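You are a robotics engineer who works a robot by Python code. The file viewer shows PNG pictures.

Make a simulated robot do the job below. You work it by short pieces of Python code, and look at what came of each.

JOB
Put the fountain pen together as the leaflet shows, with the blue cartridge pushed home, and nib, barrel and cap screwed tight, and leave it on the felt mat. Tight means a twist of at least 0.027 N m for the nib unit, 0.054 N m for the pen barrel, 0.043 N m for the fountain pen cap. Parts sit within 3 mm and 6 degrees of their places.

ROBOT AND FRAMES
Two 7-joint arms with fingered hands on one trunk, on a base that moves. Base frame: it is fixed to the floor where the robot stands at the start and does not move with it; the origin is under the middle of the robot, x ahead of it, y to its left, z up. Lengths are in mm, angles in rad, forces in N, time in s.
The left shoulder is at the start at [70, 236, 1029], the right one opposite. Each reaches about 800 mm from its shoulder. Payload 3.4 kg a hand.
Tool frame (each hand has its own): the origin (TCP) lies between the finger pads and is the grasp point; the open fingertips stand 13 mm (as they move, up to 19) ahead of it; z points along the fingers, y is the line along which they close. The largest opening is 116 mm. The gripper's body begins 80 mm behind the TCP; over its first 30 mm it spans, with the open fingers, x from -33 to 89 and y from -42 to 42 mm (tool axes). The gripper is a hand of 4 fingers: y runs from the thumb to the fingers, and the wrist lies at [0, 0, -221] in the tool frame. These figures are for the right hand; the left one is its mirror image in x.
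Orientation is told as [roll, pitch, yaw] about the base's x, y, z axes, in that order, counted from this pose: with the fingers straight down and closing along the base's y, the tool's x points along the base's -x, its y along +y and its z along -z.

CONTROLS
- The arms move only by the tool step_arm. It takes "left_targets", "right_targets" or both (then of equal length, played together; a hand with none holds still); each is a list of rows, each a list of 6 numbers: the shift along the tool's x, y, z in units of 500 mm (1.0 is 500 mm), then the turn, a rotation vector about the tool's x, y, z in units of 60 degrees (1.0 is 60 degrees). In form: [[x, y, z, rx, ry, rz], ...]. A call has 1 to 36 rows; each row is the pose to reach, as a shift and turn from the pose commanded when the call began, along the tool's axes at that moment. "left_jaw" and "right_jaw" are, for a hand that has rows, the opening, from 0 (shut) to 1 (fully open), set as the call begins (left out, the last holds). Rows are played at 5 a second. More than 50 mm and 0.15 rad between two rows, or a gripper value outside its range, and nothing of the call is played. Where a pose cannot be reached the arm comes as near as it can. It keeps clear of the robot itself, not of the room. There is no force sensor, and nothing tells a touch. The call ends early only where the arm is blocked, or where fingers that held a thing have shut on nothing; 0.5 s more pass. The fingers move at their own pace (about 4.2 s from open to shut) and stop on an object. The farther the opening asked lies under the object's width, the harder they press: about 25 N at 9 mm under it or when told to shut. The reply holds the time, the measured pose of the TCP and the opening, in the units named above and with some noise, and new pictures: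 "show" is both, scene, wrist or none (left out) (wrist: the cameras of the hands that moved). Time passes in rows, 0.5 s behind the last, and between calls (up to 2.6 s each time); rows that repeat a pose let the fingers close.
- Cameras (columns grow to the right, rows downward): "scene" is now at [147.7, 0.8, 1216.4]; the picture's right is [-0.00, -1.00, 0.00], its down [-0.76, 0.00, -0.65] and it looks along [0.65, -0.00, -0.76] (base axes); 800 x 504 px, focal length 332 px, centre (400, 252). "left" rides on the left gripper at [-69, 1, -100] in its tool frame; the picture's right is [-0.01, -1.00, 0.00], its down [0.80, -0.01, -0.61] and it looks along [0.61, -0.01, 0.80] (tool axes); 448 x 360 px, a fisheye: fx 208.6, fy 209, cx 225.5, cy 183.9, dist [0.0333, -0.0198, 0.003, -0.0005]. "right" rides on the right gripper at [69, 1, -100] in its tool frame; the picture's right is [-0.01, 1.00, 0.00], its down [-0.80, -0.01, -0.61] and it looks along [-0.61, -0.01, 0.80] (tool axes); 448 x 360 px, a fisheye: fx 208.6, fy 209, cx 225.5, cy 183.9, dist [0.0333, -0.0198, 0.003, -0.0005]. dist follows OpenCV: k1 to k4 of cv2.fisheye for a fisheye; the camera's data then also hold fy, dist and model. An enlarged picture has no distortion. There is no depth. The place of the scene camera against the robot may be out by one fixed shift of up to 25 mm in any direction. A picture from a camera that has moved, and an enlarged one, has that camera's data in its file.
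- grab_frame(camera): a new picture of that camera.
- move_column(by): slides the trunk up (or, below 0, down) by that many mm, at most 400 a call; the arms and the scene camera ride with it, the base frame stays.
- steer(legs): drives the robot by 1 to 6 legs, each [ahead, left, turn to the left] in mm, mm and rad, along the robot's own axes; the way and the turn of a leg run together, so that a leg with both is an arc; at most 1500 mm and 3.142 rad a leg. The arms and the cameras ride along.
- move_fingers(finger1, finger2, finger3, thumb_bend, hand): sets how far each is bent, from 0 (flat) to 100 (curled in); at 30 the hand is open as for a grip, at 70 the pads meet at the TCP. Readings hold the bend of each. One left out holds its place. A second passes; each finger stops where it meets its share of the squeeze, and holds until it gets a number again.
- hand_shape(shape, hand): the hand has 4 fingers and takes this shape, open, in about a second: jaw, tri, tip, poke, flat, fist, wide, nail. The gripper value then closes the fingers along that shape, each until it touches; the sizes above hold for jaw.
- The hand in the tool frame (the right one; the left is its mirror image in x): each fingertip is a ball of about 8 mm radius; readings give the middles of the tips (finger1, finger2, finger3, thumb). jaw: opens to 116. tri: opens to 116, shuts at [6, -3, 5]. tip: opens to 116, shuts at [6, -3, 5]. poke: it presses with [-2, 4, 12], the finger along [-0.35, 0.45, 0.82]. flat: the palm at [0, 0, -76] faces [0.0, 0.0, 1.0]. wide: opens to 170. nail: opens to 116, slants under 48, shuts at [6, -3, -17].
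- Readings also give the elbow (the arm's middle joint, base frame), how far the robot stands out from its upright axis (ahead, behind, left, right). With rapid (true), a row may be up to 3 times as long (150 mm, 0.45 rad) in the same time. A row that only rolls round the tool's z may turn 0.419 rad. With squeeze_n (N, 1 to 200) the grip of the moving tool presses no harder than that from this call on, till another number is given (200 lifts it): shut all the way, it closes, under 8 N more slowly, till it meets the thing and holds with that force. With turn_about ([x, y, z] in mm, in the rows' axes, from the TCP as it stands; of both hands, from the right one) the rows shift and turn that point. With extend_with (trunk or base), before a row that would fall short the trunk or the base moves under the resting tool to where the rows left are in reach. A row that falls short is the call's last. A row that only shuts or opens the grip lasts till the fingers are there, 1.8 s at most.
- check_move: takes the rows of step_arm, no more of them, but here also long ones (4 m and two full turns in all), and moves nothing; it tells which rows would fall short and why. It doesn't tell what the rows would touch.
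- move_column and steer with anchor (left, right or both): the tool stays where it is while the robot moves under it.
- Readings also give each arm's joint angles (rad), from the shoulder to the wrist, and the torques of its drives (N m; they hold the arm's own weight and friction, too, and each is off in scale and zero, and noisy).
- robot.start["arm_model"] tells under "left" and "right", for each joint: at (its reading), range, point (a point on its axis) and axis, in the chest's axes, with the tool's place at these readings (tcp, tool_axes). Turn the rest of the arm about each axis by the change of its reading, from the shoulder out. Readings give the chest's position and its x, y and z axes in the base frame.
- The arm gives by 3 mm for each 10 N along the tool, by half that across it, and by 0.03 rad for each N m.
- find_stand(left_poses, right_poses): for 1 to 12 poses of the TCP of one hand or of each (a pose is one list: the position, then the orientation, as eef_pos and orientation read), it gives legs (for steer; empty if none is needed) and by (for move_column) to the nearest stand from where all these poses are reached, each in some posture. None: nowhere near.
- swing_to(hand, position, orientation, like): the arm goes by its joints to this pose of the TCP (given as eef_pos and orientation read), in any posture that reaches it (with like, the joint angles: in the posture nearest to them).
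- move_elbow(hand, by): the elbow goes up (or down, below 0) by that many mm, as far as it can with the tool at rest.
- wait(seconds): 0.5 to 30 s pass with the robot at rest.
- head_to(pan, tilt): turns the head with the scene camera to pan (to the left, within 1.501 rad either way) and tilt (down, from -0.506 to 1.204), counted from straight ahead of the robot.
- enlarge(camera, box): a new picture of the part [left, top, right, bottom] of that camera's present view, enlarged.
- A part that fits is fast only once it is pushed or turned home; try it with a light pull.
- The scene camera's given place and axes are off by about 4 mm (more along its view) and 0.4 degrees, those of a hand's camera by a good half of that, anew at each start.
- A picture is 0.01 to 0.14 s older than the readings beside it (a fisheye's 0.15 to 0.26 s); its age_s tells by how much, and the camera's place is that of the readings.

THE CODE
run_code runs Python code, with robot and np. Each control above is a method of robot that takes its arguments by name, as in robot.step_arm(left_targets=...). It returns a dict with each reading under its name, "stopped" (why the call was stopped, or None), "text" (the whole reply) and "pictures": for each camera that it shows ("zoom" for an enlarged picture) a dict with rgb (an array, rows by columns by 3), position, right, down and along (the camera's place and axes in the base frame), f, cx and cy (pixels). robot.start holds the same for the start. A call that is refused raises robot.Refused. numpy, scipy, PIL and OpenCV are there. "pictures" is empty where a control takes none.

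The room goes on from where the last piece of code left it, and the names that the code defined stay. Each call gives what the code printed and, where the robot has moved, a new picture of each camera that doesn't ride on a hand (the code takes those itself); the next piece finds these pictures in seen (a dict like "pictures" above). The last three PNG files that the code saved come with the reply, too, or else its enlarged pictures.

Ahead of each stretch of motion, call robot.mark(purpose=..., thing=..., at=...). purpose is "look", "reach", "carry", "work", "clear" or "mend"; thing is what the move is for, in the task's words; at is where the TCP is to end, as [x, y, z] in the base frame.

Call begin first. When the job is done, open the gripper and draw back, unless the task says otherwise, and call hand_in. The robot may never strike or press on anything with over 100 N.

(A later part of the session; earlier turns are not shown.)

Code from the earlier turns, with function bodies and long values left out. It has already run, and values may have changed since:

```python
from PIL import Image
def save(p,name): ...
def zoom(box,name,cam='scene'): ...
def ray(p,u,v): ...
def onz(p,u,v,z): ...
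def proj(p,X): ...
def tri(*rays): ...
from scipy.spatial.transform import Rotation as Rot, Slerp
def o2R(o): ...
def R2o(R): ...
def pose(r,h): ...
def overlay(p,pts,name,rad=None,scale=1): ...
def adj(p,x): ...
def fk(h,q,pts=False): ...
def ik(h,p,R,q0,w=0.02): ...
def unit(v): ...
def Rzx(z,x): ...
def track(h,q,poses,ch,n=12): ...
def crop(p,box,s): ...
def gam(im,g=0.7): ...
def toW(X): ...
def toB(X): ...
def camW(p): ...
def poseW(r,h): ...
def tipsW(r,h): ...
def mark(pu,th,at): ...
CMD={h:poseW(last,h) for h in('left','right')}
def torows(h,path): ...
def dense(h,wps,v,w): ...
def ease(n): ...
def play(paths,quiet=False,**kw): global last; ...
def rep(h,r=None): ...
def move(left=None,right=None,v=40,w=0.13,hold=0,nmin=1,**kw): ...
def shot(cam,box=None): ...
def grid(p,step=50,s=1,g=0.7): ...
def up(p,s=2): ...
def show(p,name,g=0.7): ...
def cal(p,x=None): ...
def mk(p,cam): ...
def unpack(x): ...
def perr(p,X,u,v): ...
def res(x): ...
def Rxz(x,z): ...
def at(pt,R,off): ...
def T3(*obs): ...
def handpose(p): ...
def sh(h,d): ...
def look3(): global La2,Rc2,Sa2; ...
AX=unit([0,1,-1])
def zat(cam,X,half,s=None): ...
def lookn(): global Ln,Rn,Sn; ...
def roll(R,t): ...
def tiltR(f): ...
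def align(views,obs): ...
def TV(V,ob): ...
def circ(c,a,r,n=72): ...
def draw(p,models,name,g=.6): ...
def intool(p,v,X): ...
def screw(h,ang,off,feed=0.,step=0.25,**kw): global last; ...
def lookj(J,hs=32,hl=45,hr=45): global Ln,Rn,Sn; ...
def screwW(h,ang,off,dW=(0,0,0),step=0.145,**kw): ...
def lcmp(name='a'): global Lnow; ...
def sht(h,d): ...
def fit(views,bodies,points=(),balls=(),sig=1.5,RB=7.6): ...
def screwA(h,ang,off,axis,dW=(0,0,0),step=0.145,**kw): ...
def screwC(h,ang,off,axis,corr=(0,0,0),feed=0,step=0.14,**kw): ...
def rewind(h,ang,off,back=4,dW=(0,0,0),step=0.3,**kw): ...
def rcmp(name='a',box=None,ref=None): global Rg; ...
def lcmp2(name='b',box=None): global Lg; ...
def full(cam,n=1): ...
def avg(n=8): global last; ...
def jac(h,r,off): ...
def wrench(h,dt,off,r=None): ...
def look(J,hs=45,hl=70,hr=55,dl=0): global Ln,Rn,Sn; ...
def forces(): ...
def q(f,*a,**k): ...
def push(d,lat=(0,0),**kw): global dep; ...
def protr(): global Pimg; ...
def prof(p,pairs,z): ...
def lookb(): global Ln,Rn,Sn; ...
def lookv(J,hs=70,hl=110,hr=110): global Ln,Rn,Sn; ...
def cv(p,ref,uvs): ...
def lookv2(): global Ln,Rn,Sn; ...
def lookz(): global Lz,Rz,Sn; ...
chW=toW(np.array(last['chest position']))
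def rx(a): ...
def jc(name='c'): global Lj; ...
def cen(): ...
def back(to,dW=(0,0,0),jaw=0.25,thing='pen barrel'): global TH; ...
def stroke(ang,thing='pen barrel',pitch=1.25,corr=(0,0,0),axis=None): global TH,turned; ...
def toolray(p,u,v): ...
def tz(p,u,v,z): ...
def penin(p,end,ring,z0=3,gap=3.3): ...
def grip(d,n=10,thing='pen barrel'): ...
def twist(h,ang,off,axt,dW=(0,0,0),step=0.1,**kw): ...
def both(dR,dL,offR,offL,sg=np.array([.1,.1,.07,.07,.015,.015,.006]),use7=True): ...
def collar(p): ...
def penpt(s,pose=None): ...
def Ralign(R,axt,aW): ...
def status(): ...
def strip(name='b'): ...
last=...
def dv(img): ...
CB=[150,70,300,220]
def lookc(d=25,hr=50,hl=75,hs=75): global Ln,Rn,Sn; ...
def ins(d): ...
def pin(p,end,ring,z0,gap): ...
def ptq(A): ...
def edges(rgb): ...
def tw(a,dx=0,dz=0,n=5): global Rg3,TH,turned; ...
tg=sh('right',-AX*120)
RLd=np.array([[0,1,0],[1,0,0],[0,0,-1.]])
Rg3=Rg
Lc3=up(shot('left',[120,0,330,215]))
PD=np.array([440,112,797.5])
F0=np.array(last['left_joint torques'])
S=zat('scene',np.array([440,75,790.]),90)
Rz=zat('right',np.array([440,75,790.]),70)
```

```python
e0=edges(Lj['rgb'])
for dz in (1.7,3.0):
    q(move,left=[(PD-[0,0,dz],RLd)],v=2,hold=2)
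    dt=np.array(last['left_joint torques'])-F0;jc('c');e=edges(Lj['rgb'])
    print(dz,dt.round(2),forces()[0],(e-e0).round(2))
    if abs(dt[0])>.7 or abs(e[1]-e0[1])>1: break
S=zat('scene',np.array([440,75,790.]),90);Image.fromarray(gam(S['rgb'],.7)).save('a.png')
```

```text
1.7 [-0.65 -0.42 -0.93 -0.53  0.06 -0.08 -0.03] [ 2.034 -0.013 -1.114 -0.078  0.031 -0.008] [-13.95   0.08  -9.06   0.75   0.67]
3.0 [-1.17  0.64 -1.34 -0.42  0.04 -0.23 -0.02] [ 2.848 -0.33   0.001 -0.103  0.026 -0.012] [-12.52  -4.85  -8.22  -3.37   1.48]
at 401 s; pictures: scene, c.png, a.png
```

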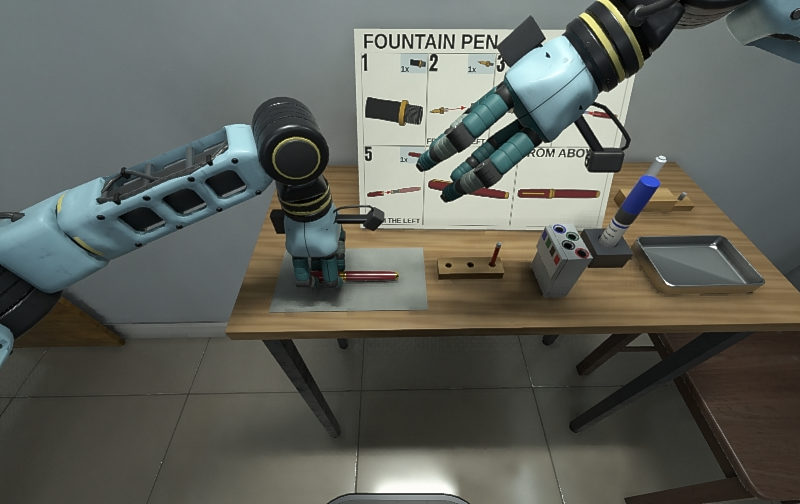

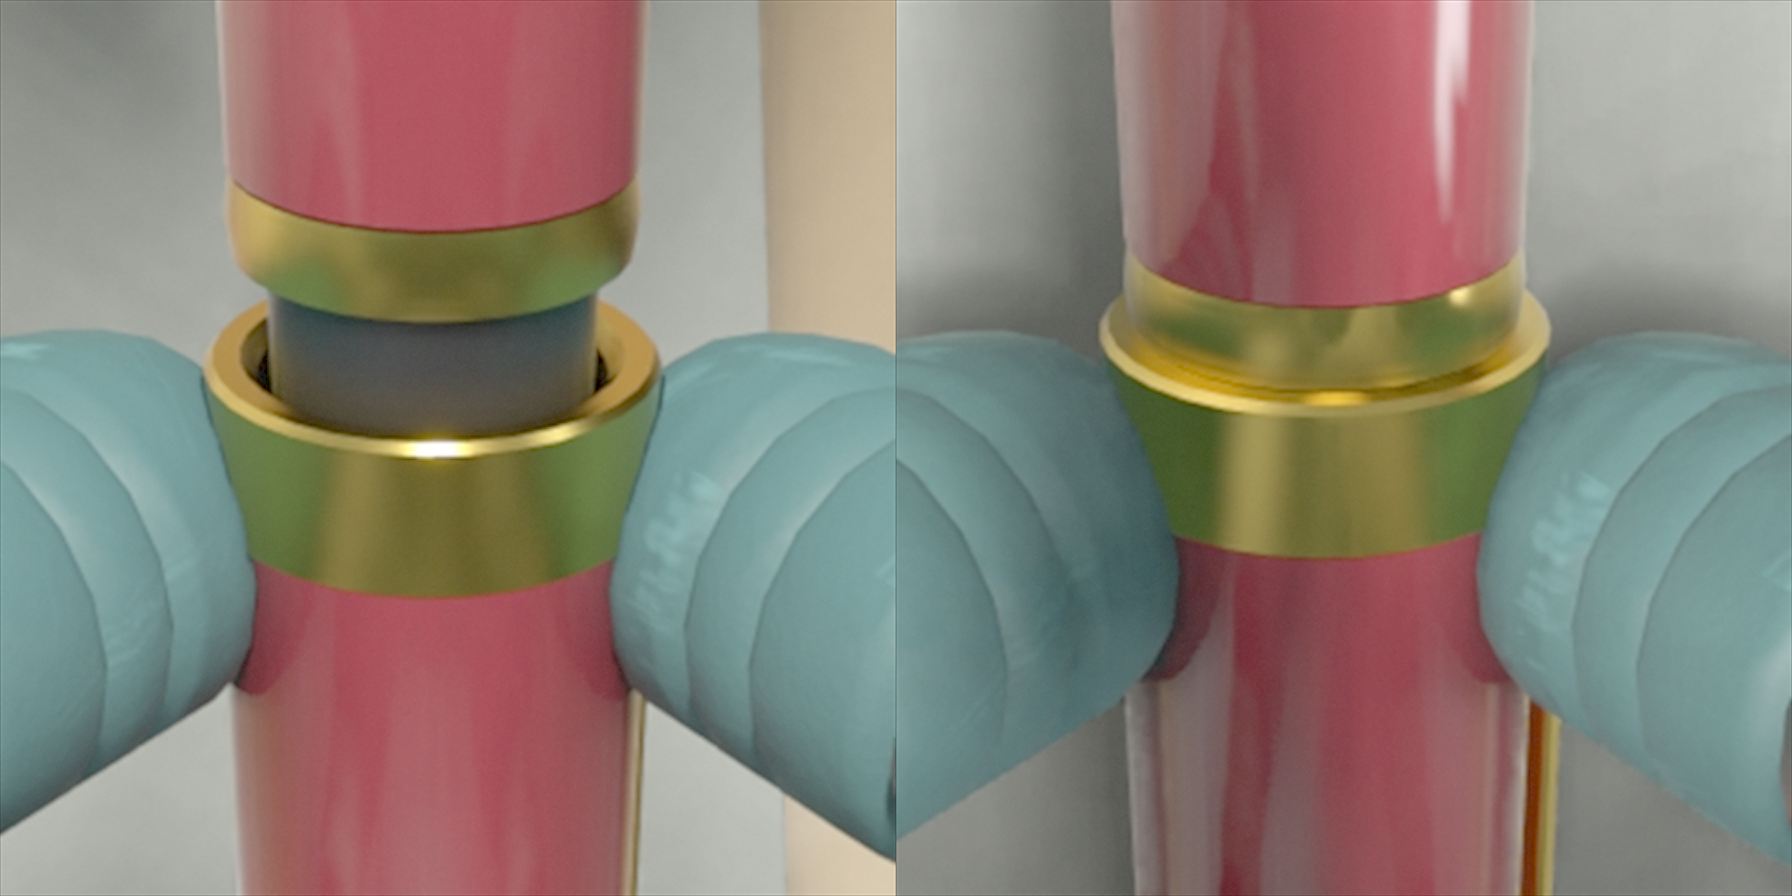

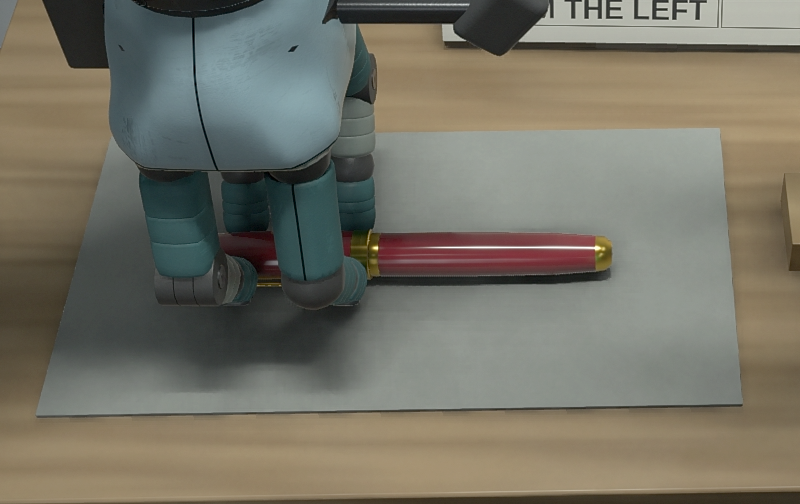

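```python
up_=(PD+[-10,45,130],RLd)
print(track('left',last['left_joint angles'],[('a',PD+[0,0,40],RLd),('b',up_[0],Rot.from_rotvec([-.35,0,0]).as_matrix()@RLd)],chW).round(2))
mark('clear','fountain pen',up_[0])
q(move,left=[(PD,RLd)],v=2,hold=2,left_jaw=0.3)
print(last['left_fingertips'],forces()[0])
Lc4=up(shot('left',CB));Image.fromarray(gam(Lc4['rgb'],.6)).save('c.png')
if last['left_finger_gap']>26:
    move(left=[(PD+[0,0,40],RLd),(up_[0],Rot.from_rotvec([-.35,0,0]).as_matrix()@RLd)],v=22)
S=zat('scene',np.array([440,75,790.]),90);Image.fromarray(gam(S['rgb'],.7)).save('a.png')
Rz=zat('right',np.array([440,75,790.]),70);Image.fromarray(gam(Rz['rgb'],.7)).save('b.png')
```

```text
left a [ 1.32  0.6  -1.19  1.83  1.43 -1.85  1.17] err 0.0 elbow [300. 371. 980.]
left b [ 1.29  0.89 -0.89  1.91  1.75 -1.76  1.03] err 0.0 elbow [252. 436. 994.]
[ 1.29  0.89 -0.89  1.91  1.75 -1.76  1.03]
[[-19.7, 24.5, 4.2], [18.9, 25.2, 4.7], [19.5, -24.8, 4.7], [-17.9, -25.7, 4.1]] [ 2.054  0.317 -3.493 -0.075  0.025  0.005]
["left joints allow a turn about the tool's z of: [4.014, -1.92]"]
left p [430.2 155.5 929.2] err [ 0.2 -1.5  1.7] [0.003 0.001 0.   ] gap 35.5 bend [58.0, 58.0, 58.0, 58.0] 
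  tips [[-19.7, 24.5, 4.2], [18.8, 25.2, 4.3], [19.0, -26.1, 4.7], [-17.9, -25.7, 4.1]] 
  q [1.361, 0.911, -0.974, 1.916, 1.787, -1.724, 1.026] tq [11.01, 0.54, 5.82, -0.23, 0.21, 0.26, 0.07] chest z 1028.4
at 404 s; pictures: scene, c.png, a.png, b.png
```

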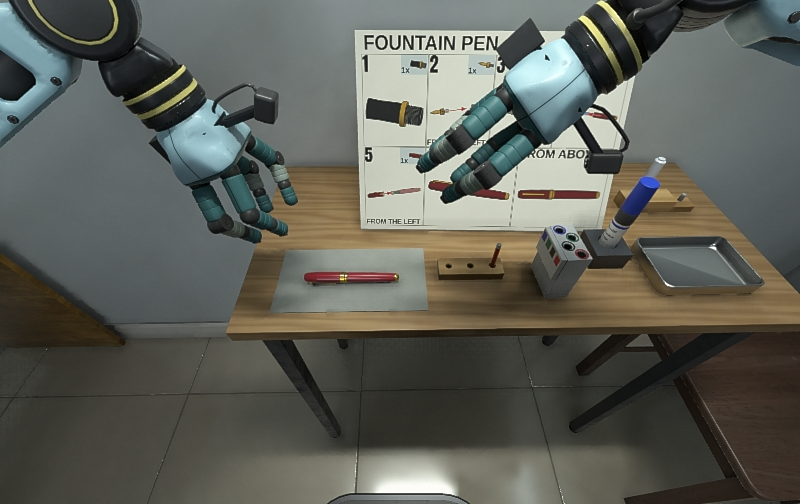

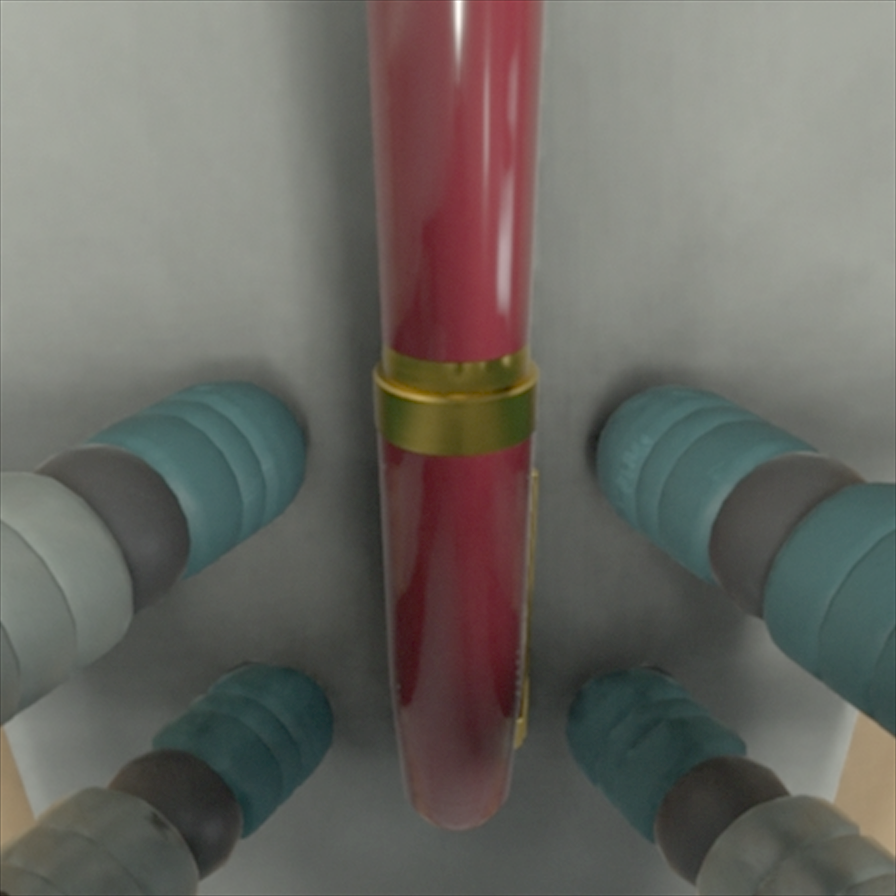

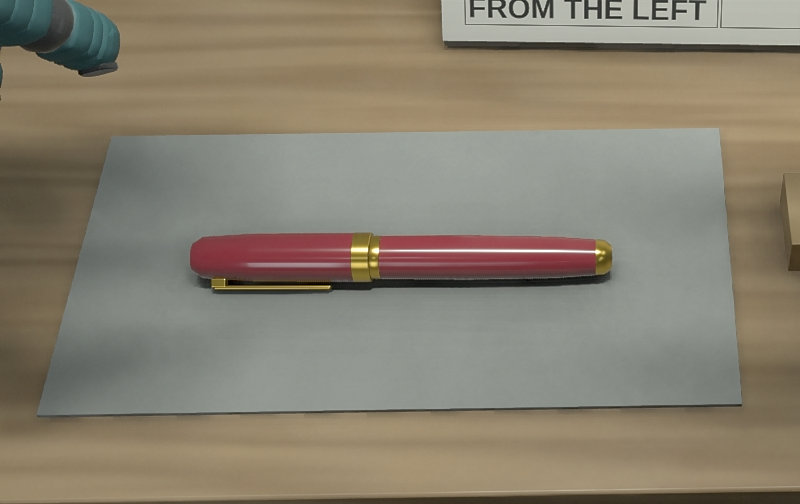

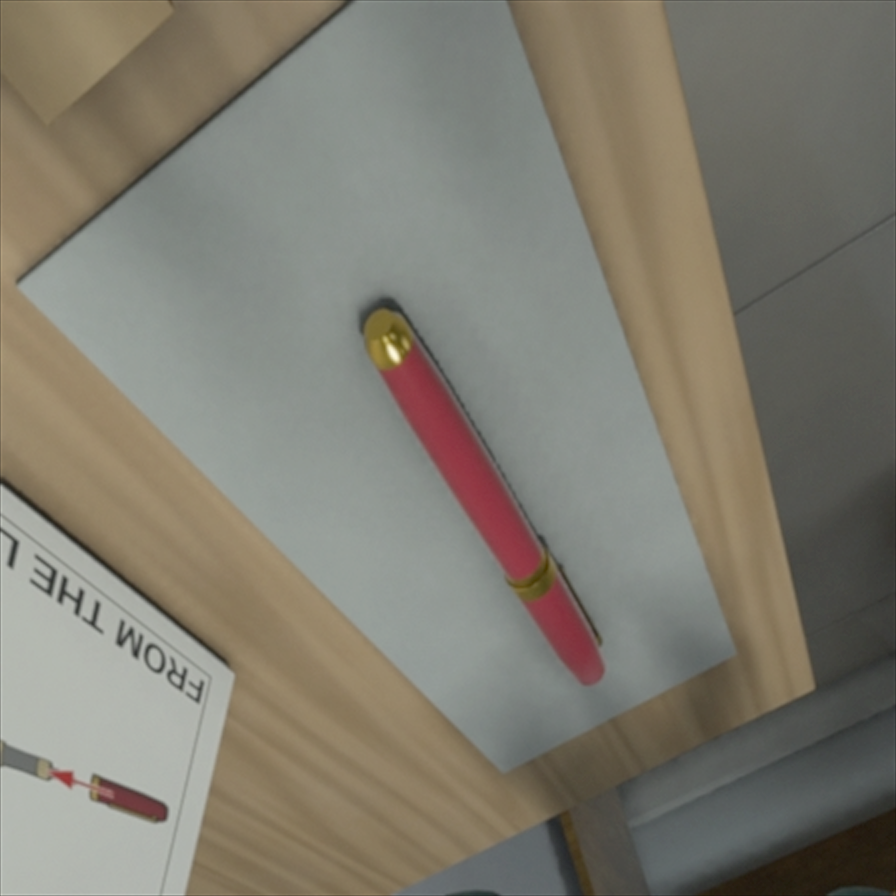

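```python
now=shot('scene');st=robot.start['pictures']['scene']['rgb']
Image.fromarray(np.vstack([st,now['rgb']]).astype(np.uint8)).save('a.png')
z1=shot('scene',[505,165,615,234]);z2=shot('scene',[296,243,406,312])
Image.fromarray(gam(np.vstack([z1['rgb'],z2['rgb']]),.8)).save('b.png')
```

```text
at 404 s; pictures: a.png, b.png
```

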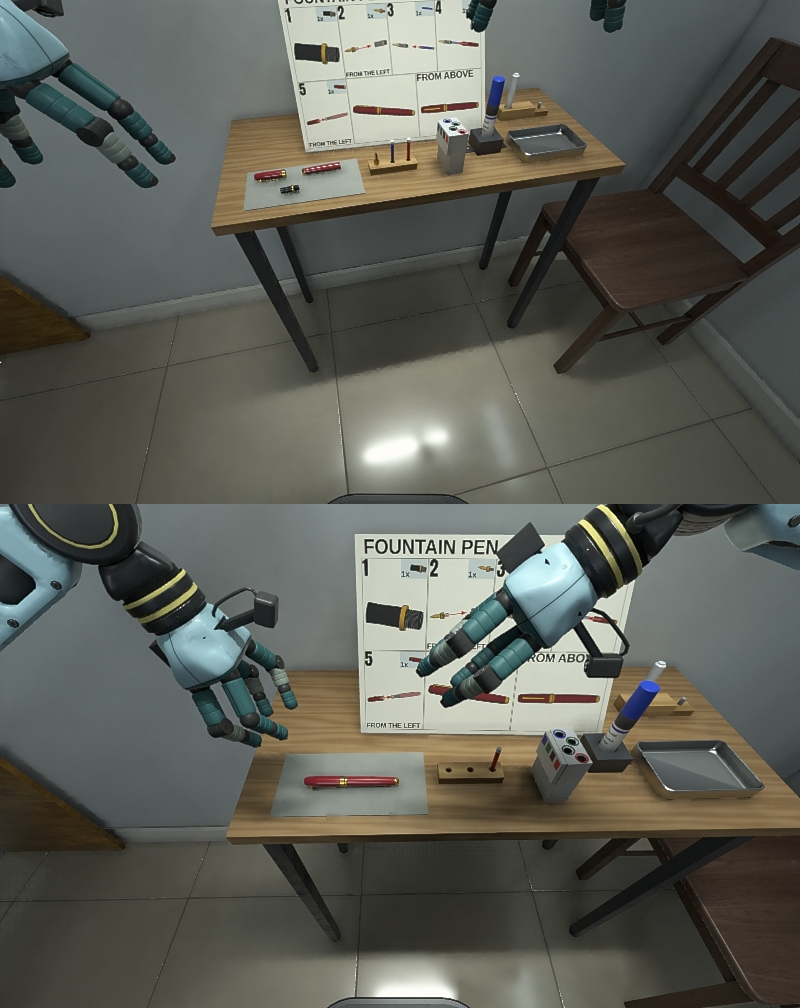

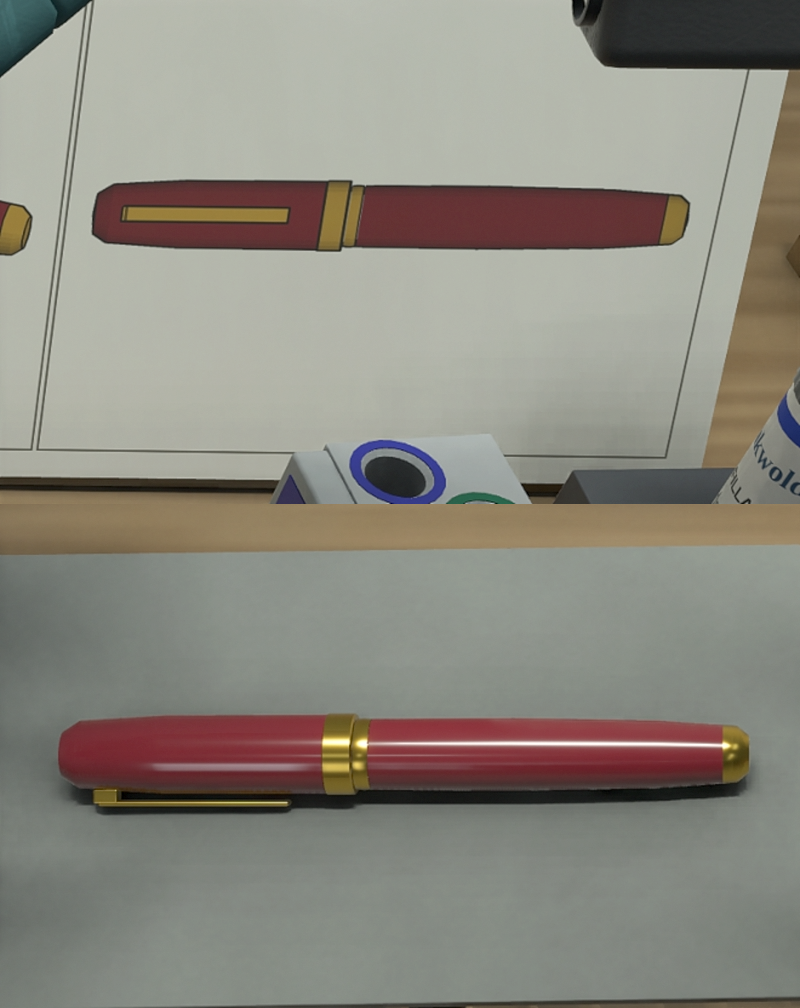

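Request:
hand_in()

```text
Handed in.
```

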